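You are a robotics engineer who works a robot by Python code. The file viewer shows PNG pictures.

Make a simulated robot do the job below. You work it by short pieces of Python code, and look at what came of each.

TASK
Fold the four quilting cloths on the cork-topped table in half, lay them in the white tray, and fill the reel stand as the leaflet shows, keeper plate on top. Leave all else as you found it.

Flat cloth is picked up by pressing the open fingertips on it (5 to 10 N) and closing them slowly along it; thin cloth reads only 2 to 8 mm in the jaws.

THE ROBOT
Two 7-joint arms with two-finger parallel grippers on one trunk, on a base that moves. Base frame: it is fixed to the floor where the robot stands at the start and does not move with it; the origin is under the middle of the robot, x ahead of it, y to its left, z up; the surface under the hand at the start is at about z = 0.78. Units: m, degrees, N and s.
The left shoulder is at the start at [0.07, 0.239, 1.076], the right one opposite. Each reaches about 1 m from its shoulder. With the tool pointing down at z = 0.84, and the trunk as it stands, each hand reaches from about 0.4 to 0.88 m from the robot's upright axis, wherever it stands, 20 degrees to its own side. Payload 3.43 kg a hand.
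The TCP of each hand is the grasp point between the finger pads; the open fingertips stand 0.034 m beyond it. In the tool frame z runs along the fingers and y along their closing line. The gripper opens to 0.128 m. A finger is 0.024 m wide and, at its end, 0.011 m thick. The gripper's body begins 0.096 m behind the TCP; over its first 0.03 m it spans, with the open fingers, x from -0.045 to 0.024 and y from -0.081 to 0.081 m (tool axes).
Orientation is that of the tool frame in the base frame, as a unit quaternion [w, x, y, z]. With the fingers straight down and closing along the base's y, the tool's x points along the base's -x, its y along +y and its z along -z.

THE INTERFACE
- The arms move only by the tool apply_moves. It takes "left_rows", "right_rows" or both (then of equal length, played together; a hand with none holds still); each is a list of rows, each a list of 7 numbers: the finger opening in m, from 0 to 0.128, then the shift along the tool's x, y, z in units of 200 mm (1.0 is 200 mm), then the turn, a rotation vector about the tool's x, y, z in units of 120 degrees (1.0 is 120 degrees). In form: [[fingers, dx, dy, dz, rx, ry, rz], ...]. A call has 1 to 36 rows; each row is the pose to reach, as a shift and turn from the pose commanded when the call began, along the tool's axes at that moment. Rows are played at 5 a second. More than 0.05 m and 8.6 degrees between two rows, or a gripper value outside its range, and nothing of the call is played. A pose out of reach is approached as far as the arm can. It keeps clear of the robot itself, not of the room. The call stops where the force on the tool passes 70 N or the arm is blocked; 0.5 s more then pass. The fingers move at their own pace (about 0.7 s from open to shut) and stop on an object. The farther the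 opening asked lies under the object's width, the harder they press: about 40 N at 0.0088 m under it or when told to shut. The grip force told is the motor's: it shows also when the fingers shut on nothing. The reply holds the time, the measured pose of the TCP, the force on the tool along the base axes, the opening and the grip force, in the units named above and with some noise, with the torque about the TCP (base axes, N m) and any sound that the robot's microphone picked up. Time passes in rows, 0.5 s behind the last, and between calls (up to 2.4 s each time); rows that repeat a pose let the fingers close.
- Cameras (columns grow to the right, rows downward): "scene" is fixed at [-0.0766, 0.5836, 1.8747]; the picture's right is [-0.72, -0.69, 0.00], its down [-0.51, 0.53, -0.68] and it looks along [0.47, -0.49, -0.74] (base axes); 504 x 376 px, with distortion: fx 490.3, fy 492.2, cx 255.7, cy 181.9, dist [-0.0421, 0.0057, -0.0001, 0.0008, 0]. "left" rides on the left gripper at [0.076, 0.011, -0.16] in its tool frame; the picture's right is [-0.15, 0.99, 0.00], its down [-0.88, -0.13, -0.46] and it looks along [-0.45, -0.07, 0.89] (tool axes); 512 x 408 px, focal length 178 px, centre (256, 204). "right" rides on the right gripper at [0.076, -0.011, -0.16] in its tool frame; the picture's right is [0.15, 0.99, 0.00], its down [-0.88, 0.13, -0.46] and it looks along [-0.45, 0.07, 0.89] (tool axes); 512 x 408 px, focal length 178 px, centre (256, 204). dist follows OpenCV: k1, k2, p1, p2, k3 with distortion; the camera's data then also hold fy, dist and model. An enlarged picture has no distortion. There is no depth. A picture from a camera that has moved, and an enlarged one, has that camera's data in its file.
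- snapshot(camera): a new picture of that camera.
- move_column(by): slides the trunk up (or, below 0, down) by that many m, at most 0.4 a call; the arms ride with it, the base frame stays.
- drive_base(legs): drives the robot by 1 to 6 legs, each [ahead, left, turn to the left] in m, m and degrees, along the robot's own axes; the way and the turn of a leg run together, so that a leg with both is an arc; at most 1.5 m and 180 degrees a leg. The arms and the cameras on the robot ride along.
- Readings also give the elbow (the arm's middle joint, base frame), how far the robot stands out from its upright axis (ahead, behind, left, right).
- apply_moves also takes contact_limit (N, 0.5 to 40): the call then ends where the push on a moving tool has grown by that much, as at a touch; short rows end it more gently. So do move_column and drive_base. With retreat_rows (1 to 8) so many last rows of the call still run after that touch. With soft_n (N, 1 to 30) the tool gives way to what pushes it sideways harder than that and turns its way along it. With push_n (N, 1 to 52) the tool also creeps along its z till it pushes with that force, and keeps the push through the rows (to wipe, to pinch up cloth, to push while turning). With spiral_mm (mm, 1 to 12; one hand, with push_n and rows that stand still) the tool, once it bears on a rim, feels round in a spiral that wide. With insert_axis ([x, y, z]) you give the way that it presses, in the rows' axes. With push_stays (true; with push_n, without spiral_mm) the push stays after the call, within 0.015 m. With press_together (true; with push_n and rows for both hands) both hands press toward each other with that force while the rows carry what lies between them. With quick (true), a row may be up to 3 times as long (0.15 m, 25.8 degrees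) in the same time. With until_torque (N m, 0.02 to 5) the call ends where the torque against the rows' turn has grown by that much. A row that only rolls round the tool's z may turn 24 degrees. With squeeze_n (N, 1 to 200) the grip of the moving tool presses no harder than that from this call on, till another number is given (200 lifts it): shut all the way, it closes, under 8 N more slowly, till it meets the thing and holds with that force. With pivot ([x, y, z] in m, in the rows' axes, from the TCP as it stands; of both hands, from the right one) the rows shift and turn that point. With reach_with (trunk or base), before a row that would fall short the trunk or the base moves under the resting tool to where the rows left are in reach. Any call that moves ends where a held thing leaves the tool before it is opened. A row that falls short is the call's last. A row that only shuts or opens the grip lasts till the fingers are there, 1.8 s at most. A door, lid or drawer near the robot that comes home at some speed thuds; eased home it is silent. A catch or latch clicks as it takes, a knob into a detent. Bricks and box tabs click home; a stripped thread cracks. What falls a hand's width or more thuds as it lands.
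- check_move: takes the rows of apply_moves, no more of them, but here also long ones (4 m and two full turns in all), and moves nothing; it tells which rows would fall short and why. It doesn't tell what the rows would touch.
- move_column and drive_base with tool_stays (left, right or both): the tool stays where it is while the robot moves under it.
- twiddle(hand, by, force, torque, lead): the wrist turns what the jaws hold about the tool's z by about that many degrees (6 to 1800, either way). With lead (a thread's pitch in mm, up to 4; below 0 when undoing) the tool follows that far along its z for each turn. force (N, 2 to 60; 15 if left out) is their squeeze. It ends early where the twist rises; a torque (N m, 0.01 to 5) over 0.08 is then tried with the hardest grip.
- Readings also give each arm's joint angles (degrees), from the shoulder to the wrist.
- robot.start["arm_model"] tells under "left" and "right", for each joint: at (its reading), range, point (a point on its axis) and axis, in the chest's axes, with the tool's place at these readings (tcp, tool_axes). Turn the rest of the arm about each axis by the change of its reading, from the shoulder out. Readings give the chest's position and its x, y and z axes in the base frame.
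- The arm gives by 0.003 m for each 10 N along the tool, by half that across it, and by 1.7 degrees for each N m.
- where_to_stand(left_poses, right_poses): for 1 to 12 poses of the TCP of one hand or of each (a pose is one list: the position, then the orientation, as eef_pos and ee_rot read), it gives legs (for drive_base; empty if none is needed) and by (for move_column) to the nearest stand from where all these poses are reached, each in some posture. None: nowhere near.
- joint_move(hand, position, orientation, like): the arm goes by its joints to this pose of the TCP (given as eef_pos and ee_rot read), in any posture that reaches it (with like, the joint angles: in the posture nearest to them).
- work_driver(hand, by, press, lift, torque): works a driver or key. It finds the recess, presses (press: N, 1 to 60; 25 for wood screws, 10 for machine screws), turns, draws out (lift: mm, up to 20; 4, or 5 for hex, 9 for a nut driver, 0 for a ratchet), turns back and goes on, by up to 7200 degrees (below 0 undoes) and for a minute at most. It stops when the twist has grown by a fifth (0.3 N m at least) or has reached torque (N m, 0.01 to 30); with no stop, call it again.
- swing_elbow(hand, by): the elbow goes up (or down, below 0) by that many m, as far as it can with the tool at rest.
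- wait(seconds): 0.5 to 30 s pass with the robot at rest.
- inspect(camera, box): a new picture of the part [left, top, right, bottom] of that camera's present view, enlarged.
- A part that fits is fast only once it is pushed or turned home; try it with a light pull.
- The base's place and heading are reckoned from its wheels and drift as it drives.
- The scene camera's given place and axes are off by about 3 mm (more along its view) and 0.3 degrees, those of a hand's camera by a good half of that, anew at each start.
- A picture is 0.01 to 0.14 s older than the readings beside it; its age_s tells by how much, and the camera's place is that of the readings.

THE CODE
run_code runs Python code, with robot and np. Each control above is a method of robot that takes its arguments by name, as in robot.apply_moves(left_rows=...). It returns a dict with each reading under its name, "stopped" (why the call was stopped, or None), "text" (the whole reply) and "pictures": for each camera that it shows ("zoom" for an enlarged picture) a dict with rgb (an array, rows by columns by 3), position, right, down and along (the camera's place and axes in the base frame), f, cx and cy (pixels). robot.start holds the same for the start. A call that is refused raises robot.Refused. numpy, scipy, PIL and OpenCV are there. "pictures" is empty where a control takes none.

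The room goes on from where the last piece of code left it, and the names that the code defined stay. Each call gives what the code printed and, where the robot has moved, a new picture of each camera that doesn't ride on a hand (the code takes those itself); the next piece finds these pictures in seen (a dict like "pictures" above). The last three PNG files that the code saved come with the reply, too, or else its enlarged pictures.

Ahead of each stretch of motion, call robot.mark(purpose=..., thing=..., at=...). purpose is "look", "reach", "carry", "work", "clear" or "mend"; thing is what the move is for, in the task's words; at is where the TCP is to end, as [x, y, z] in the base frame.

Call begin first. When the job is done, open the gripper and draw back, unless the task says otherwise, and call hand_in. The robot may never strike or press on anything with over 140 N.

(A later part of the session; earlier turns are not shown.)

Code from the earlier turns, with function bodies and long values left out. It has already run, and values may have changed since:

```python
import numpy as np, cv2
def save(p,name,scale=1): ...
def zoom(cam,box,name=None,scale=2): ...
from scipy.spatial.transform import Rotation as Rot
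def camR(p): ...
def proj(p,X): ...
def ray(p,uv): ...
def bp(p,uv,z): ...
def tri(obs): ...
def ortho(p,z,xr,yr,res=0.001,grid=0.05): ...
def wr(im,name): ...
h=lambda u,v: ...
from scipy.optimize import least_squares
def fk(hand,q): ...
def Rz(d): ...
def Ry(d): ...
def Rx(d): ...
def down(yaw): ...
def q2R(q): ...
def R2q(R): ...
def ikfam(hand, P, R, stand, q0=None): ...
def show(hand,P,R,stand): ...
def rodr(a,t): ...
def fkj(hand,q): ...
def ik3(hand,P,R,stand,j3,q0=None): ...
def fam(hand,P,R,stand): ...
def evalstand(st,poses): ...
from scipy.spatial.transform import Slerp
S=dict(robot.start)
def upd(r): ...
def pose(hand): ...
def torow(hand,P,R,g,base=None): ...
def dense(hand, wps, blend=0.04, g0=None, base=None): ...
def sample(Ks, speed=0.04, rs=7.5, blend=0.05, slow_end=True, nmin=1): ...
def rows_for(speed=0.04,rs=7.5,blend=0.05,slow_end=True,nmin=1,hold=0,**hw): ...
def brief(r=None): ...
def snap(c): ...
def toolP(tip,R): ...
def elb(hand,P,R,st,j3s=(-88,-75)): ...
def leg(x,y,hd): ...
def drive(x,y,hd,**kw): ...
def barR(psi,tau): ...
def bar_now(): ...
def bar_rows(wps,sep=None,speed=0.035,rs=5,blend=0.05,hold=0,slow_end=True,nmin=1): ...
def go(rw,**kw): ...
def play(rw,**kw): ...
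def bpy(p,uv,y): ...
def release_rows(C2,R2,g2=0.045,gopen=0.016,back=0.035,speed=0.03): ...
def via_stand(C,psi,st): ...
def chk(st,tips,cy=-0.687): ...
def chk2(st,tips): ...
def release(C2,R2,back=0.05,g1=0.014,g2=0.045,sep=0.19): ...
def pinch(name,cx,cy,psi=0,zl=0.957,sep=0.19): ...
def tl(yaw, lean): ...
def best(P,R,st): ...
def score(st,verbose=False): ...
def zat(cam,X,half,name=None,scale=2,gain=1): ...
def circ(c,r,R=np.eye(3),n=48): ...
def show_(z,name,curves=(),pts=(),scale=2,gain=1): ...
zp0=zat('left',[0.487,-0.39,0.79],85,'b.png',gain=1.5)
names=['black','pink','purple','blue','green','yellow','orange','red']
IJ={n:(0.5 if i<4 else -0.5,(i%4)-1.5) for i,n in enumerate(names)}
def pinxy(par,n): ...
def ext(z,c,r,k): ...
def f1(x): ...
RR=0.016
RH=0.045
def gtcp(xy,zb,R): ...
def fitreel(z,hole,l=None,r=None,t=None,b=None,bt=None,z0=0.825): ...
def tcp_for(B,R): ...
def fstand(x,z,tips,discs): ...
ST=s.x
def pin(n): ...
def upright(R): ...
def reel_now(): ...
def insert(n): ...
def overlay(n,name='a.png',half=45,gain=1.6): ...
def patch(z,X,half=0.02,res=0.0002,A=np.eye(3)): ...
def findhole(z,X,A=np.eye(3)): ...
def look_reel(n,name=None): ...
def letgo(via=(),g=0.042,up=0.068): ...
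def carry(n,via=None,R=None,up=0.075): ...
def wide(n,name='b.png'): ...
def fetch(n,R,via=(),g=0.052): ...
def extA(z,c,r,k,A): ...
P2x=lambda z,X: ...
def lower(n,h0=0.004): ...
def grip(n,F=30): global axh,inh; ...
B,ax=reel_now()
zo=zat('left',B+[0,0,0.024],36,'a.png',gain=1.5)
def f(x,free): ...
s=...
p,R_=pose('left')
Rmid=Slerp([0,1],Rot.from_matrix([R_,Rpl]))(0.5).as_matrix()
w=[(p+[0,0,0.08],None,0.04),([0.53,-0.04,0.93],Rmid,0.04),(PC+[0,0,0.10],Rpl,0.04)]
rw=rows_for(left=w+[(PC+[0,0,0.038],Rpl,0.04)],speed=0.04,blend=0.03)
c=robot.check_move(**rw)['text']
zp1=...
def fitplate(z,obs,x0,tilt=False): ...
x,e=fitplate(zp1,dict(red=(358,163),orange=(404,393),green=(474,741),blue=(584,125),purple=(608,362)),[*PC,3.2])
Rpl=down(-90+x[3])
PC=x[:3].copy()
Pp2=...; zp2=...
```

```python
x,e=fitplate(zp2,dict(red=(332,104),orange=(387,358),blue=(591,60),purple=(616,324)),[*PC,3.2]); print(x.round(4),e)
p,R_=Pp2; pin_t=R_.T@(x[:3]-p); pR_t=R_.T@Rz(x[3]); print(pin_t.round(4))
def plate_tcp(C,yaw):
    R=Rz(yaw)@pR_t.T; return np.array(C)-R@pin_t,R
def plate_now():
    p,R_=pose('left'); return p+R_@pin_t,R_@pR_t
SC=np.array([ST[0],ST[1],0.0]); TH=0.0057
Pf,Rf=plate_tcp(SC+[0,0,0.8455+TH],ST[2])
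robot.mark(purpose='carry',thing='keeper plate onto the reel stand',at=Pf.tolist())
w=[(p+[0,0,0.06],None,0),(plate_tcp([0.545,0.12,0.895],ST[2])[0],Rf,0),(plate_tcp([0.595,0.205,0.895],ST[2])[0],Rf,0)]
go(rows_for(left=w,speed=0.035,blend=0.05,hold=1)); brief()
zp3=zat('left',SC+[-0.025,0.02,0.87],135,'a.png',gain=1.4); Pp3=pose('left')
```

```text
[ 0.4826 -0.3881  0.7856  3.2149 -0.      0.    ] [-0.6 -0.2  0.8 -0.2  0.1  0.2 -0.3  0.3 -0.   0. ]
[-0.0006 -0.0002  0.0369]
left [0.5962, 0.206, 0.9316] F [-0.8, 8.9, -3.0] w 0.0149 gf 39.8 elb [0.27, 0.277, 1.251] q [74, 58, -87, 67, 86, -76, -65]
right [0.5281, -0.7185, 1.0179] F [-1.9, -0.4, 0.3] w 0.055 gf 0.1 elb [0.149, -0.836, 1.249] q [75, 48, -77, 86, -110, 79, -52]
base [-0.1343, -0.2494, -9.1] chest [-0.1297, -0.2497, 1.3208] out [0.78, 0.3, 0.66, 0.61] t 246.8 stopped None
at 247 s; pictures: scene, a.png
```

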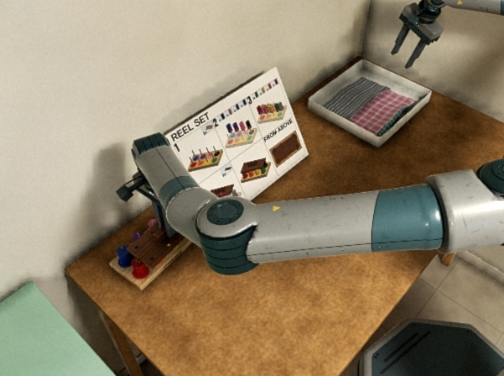

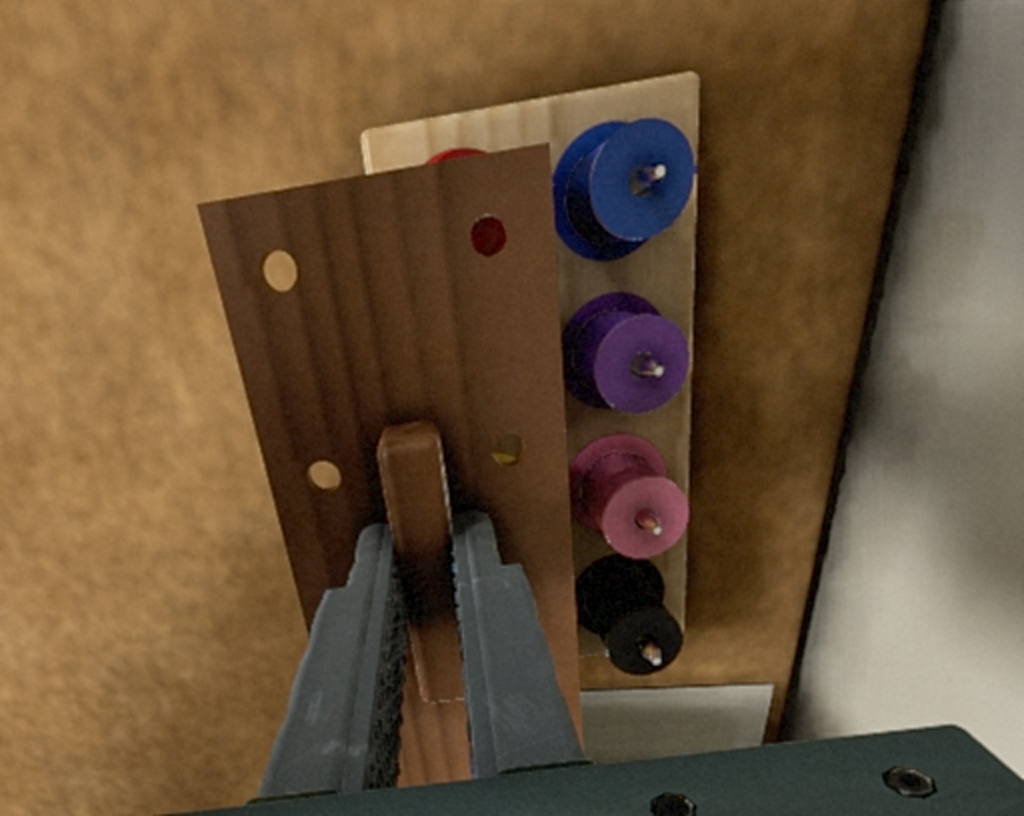

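```python
C,A=plate_now()
hp=lambda C,A,n:C+A@np.array([IJ[n][0]*0.055,IJ[n][1]*0.055,0])
za=zat('left',(pin('blue')+pin('purple'))/2+[-0.03,0,0.01],62); zb_=zat('left',(pin('pink')+pin('black'))/2,42)
show_(za,'a.png',[circ(hp(C,A,n),0.0045,A) for n in names],[pin(n) for n in names[:4]],gain=1.4)
show_(zb_,'b.png',[],[pin(n) for n in names[:4]],gain=1.4)
tp=dict(blue=(660,172),purple=(659,371),pink=(658,530),black=(658,662))
def f(x,zf):
    o=[]
    for n,uv in tp.items(): o+=list(P2x(zp3,[*pinxy([x[0],x[1],x[2],0.055],n),x[3]])-uv)
    return o+[(x[3]-0.861)*zf]
for zf in (0,3000):
    s=least_squares(f,[ST[0],ST[1],ST[2],0.861],args=(zf,),x_scale=[1e-3,1e-3,1,1e-3]); print(s.x.round(4),np.round(s.fun,1))
print('ST',ST.round(4))
x,e=fitplate(zp3,dict(red=(280,271),orange=(324,475),blue=(489,234),purple=(506,449)),[*C,6.4],tilt=True); print(x.round(4),e)
x,e=fitplate(zp3,dict(red=(280,271),orange=(324,475),blue=(489,234),purple=(506,449)),[*C,6.4]); print(x.round(4),e,'pred',C.round(4),np.degrees(Rot.from_matrix(A).as_rotvec()).round(2))
```

```text
[0.648  0.2212 6.5473 0.8607] [-0.1 -0.4  0.   0.4  0.3  0.8 -0.2 -0.9 -0. ]
[0.648  0.2213 6.5544 0.8609] [-0.1 -0.6  0.   0.4  0.3  1.  -0.2 -0.7 -0.2]
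ST [0.6491 0.2229 6.3787 0.8005 0.0605 0.0219]
[ 5.9580e-01  2.0560e-01  8.9270e-01  6.3526e+00  9.0000e-04 -2.7900e-02] [-0.5 -0.9 -0.  -0.6 -1.   1.4  1.8 -0.   0.  -0. ]
[ 0.5958  0.2055  0.8925  6.2839  0.     -0.    ] [-0.6 -1.1 -0.1 -0.1 -0.7  1.7  1.7 -0.6  0.  -0. ] pred [0.5961 0.2056 0.8947] [ 0.24 -0.08  6.38]
at 247 s; pictures: a.png, b.png
```

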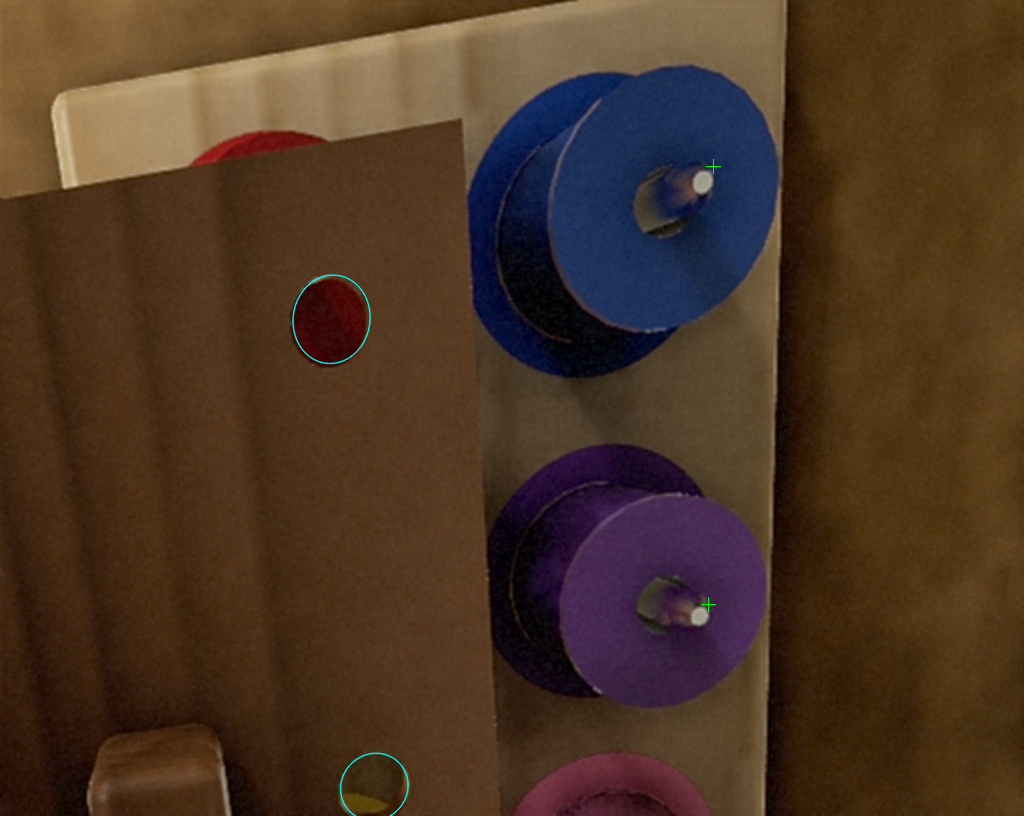

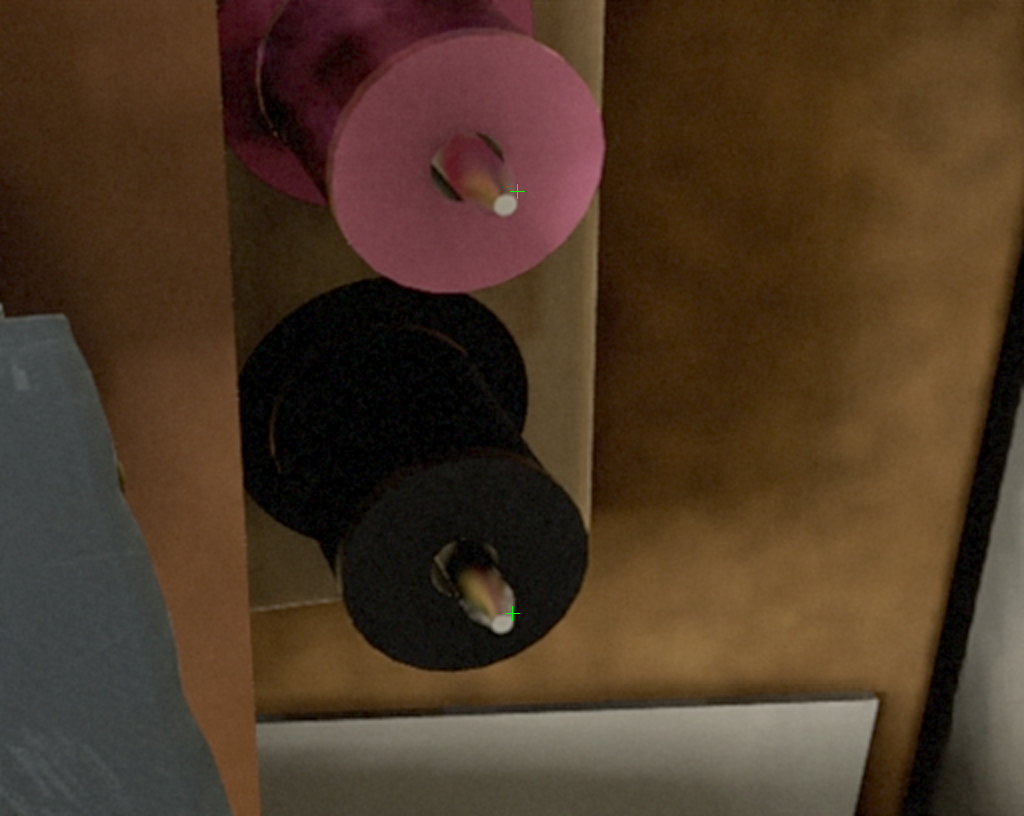

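```python
SP=np.array([0.648,0.2213,0.0]); SY=6.5
Ph_,Rf=plate_tcp(SP+[0,0,0.861+0.005+TH],SY)
go(rows_for(left=[(Ph_+[0,0,0.018],Rf,0),(Ph_,Rf,0)],speed=0.018,blend=0.015,hold=1))
C,A=plate_now(); print((C-SP).round(4),np.degrees(Rot.from_matrix(A).as_rotvec()).round(2),S['left_wrist_force'])
ppin=lambda n:np.array([*pinxy([SP[0],SP[1],SY,0.055],n),0.861])
za=zat('left',(ppin('blue')+ppin('orange'))/2+[0,0.005,0.008],62)
show_(za,'a.png',[circ(hp(C,A,n),0.0045,A) for n in names],[ppin(n) for n in names],gain=1.4)
zat('scene',[0.645,0.235,0.85],48,'c.png',gain=1.2);
```

```text
[-4.000e-04 -6.000e-04  8.718e-01] [-0.08  0.4   6.38] [-0.7, 8.6, -3.1]
at 249 s; pictures: scene, a.png, c.png
```

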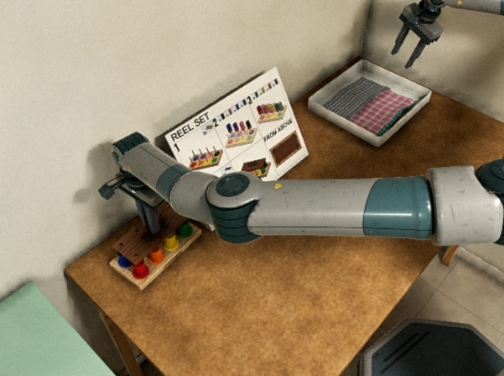

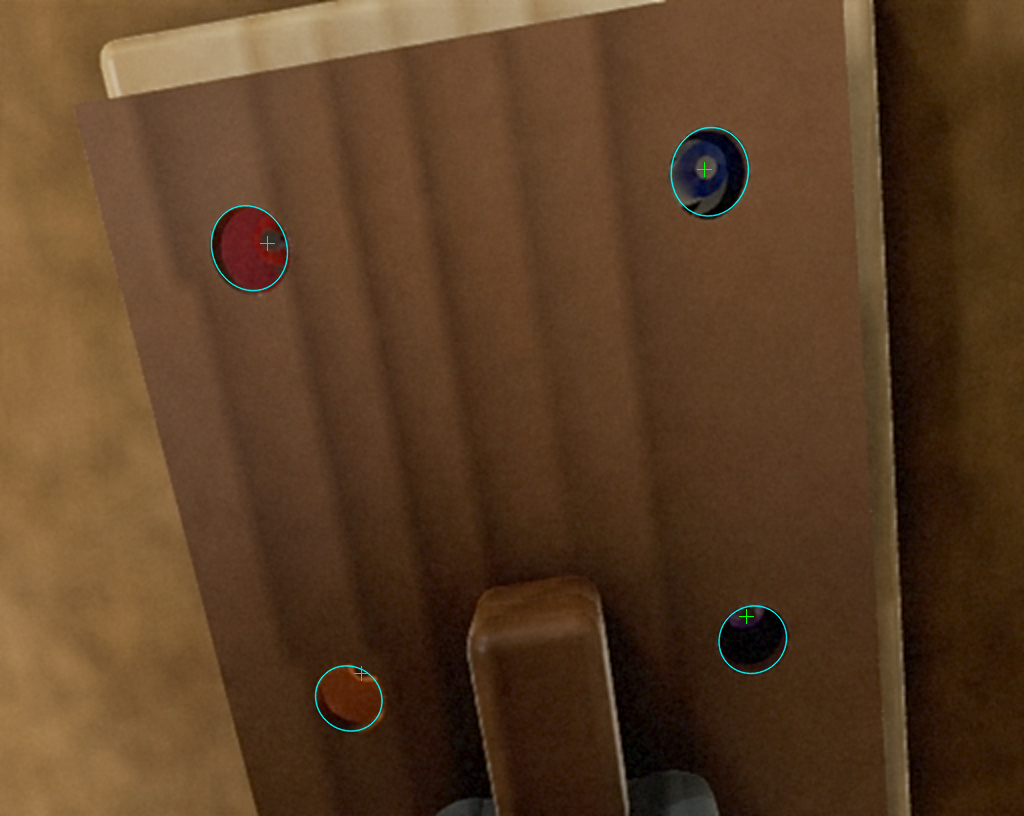

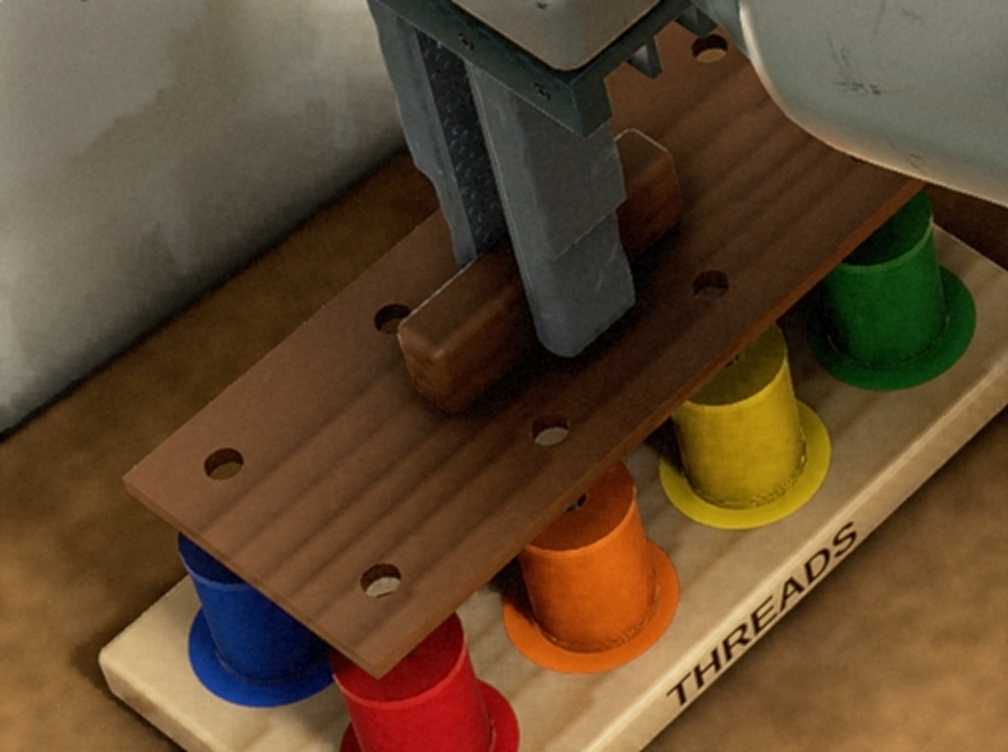

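```python
SP2=SP+[0.0002,0.0002,0]
P1_,Rf=plate_tcp(SP2+[0,0,0.861+0.002+TH],SY); P2_,_=plate_tcp(SP2+[0,0,0.8495],SY)
play(rows_for(left=[(P1_,Rf,0),(P2_,Rf,0)],speed=0.003,blend=0.001),contact_limit=4)
C,A=plate_now(); print((C-SP).round(4),np.degrees(Rot.from_matrix(A).as_rotvec()).round(2),S['left_wrist_force'],S['stopped'])
za=zat('left',(ppin('blue')+ppin('orange'))/2+[0,0.005,-0.005],62)
show_(za,'a.png',[circ(hp(C,A,n),0.0045,A) for n in names],[ppin(n) for n in names],gain=1.4)
zat('scene',[0.645,0.225,0.84],52,'c.png',gain=1.2);
```

```text
[-3.000e-04  2.000e-04  8.506e-01] [ 0.08 -0.08  6.38] [-0.7, -0.1, 1.6] None
at 251 s; pictures: scene, a.png, c.png
```

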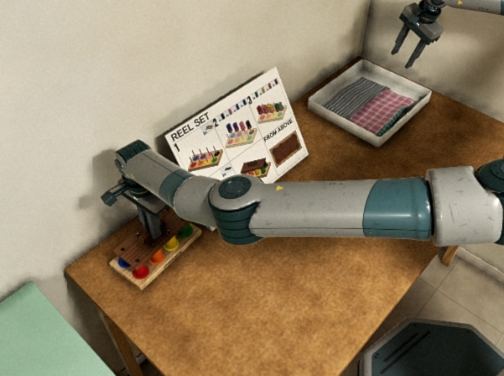

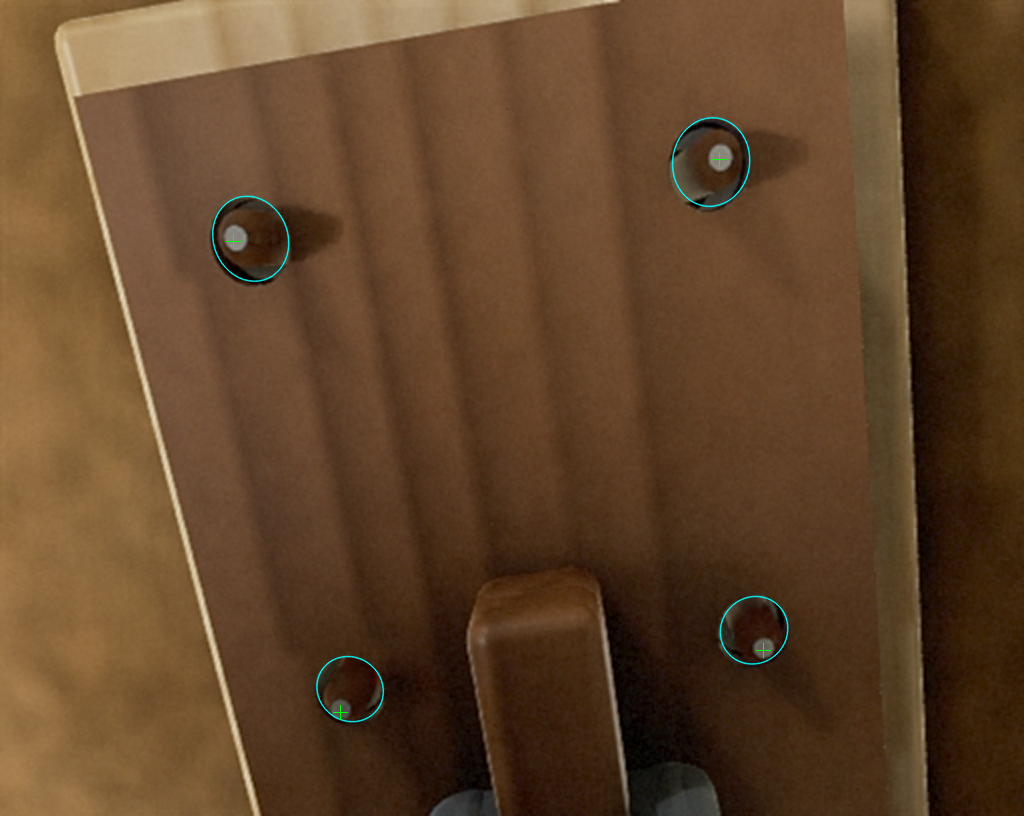

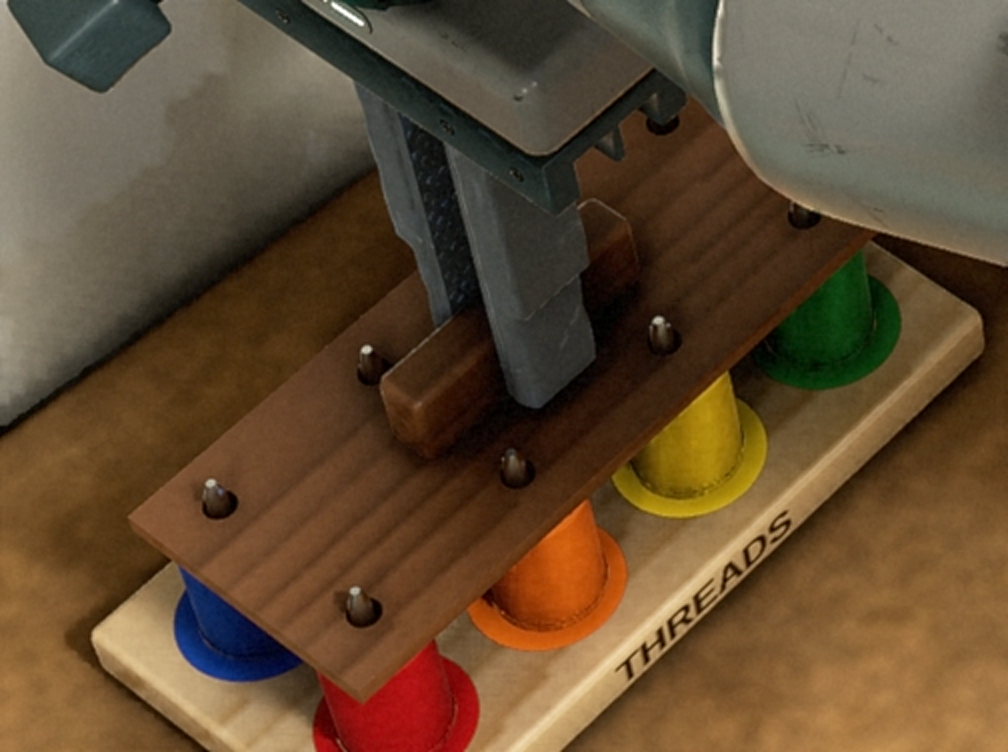

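```python
robot.mark(purpose='clear',thing='keeper plate on the reel stand',at=[0.42,0.02,1.0])
play(dict(left_rows=[[0.032,0,0,0,0,0,0]]),squeeze_n=200)
p,R_=pose('left')
go(rows_for(left=[(p+[0,0,0.07],None,0.034),([0.42,0.02,1.0],None,0.10)],speed=0.036,blend=0.03)); brief()
zat('scene',[0.645,0.222,0.83],58,'a.png',gain=1.1); zoom('scene',[295,45,445,160],'b.png')
R=snap('right'); save(R,'c.png',2)
```

```text
left [0.42, 0.0184, 1.001] F [-0.2, 0.8, -0.1] w 0.1003 gf 0.1 elb [0.241, 0.308, 1.277] q [78, 64, -89, 119, 80, -84, -19]
right [0.5281, -0.7187, 1.0177] F [-2.3, -0.1, 1.3] w 0.055 gf 0.1 elb [0.15, -0.836, 1.248] q [75, 48, -77, 86, -109, 79, -52]
base [-0.1343, -0.2494, -9.1] chest [-0.1303, -0.2501, 1.3199] out [0.78, 0.3, 0.68, 0.61] t 254.9 stopped None
at 255 s; pictures: scene, a.png, b.png, c.png
```

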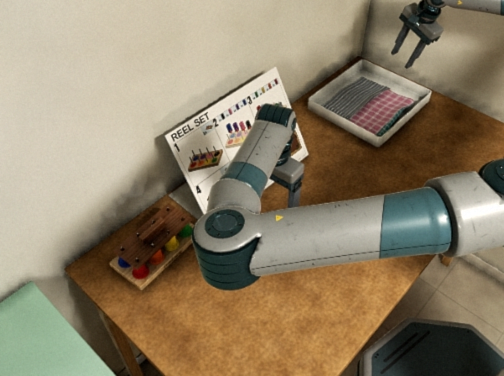

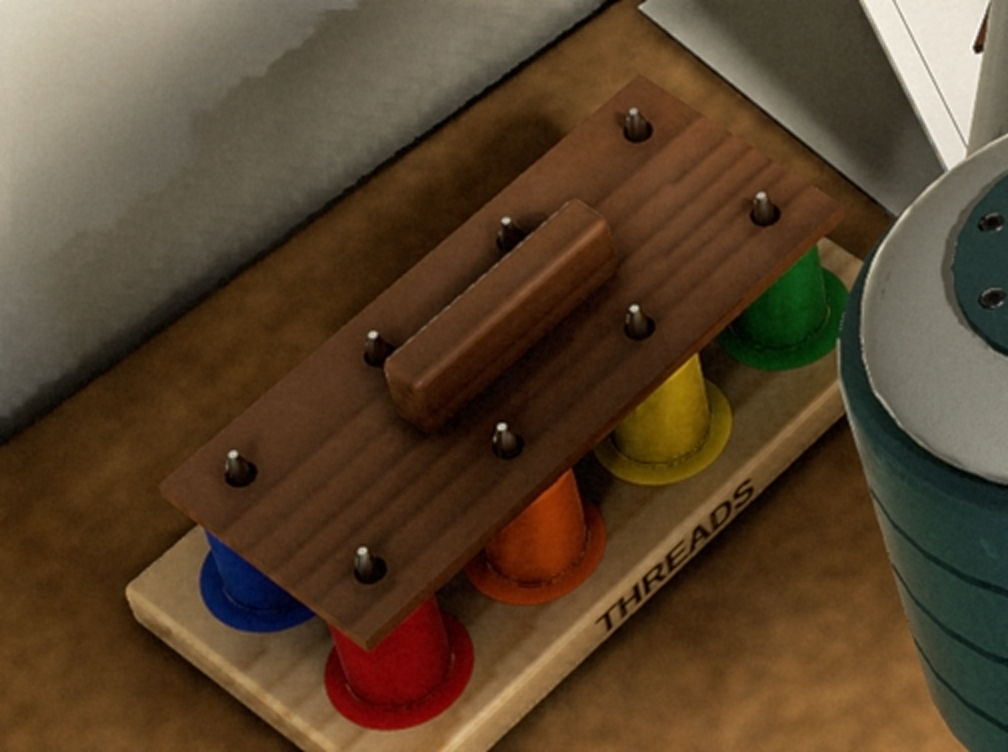

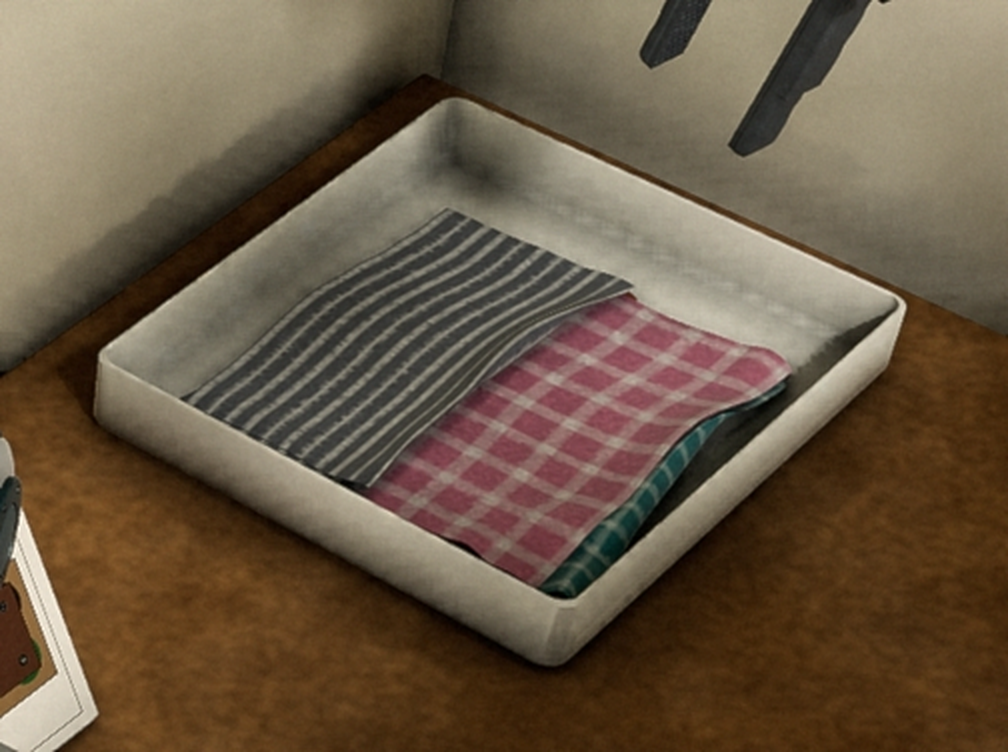

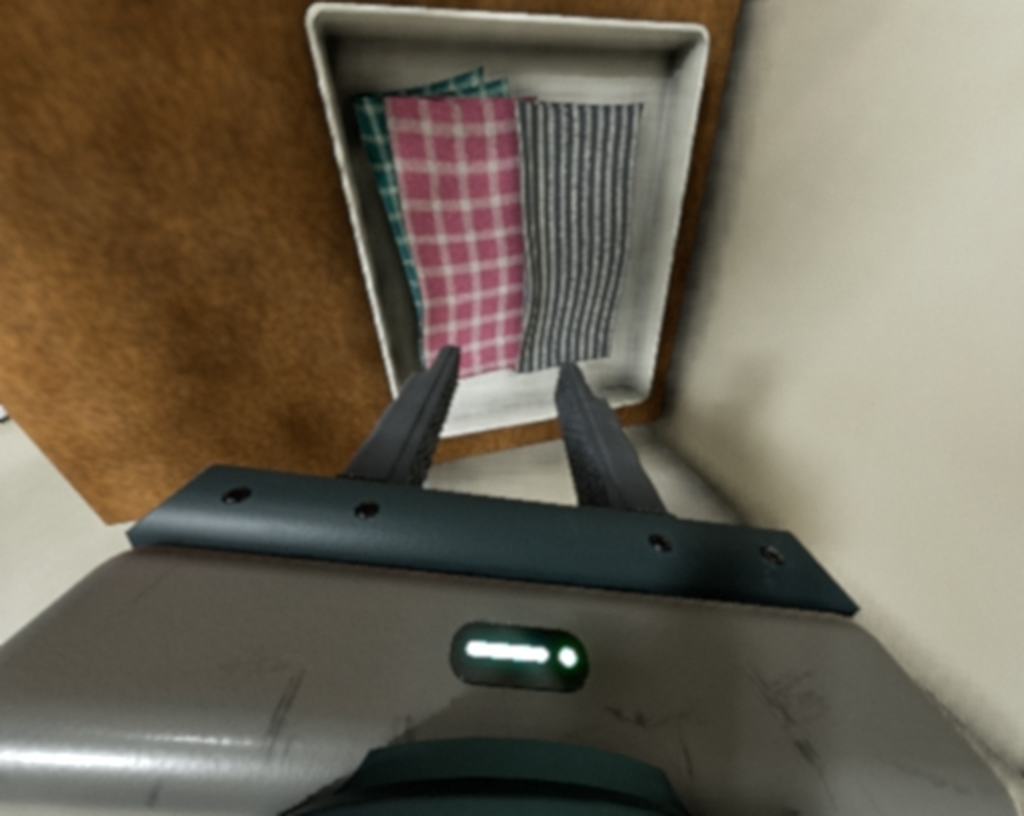

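Request:
hand_in()

```text
Handed in.
```

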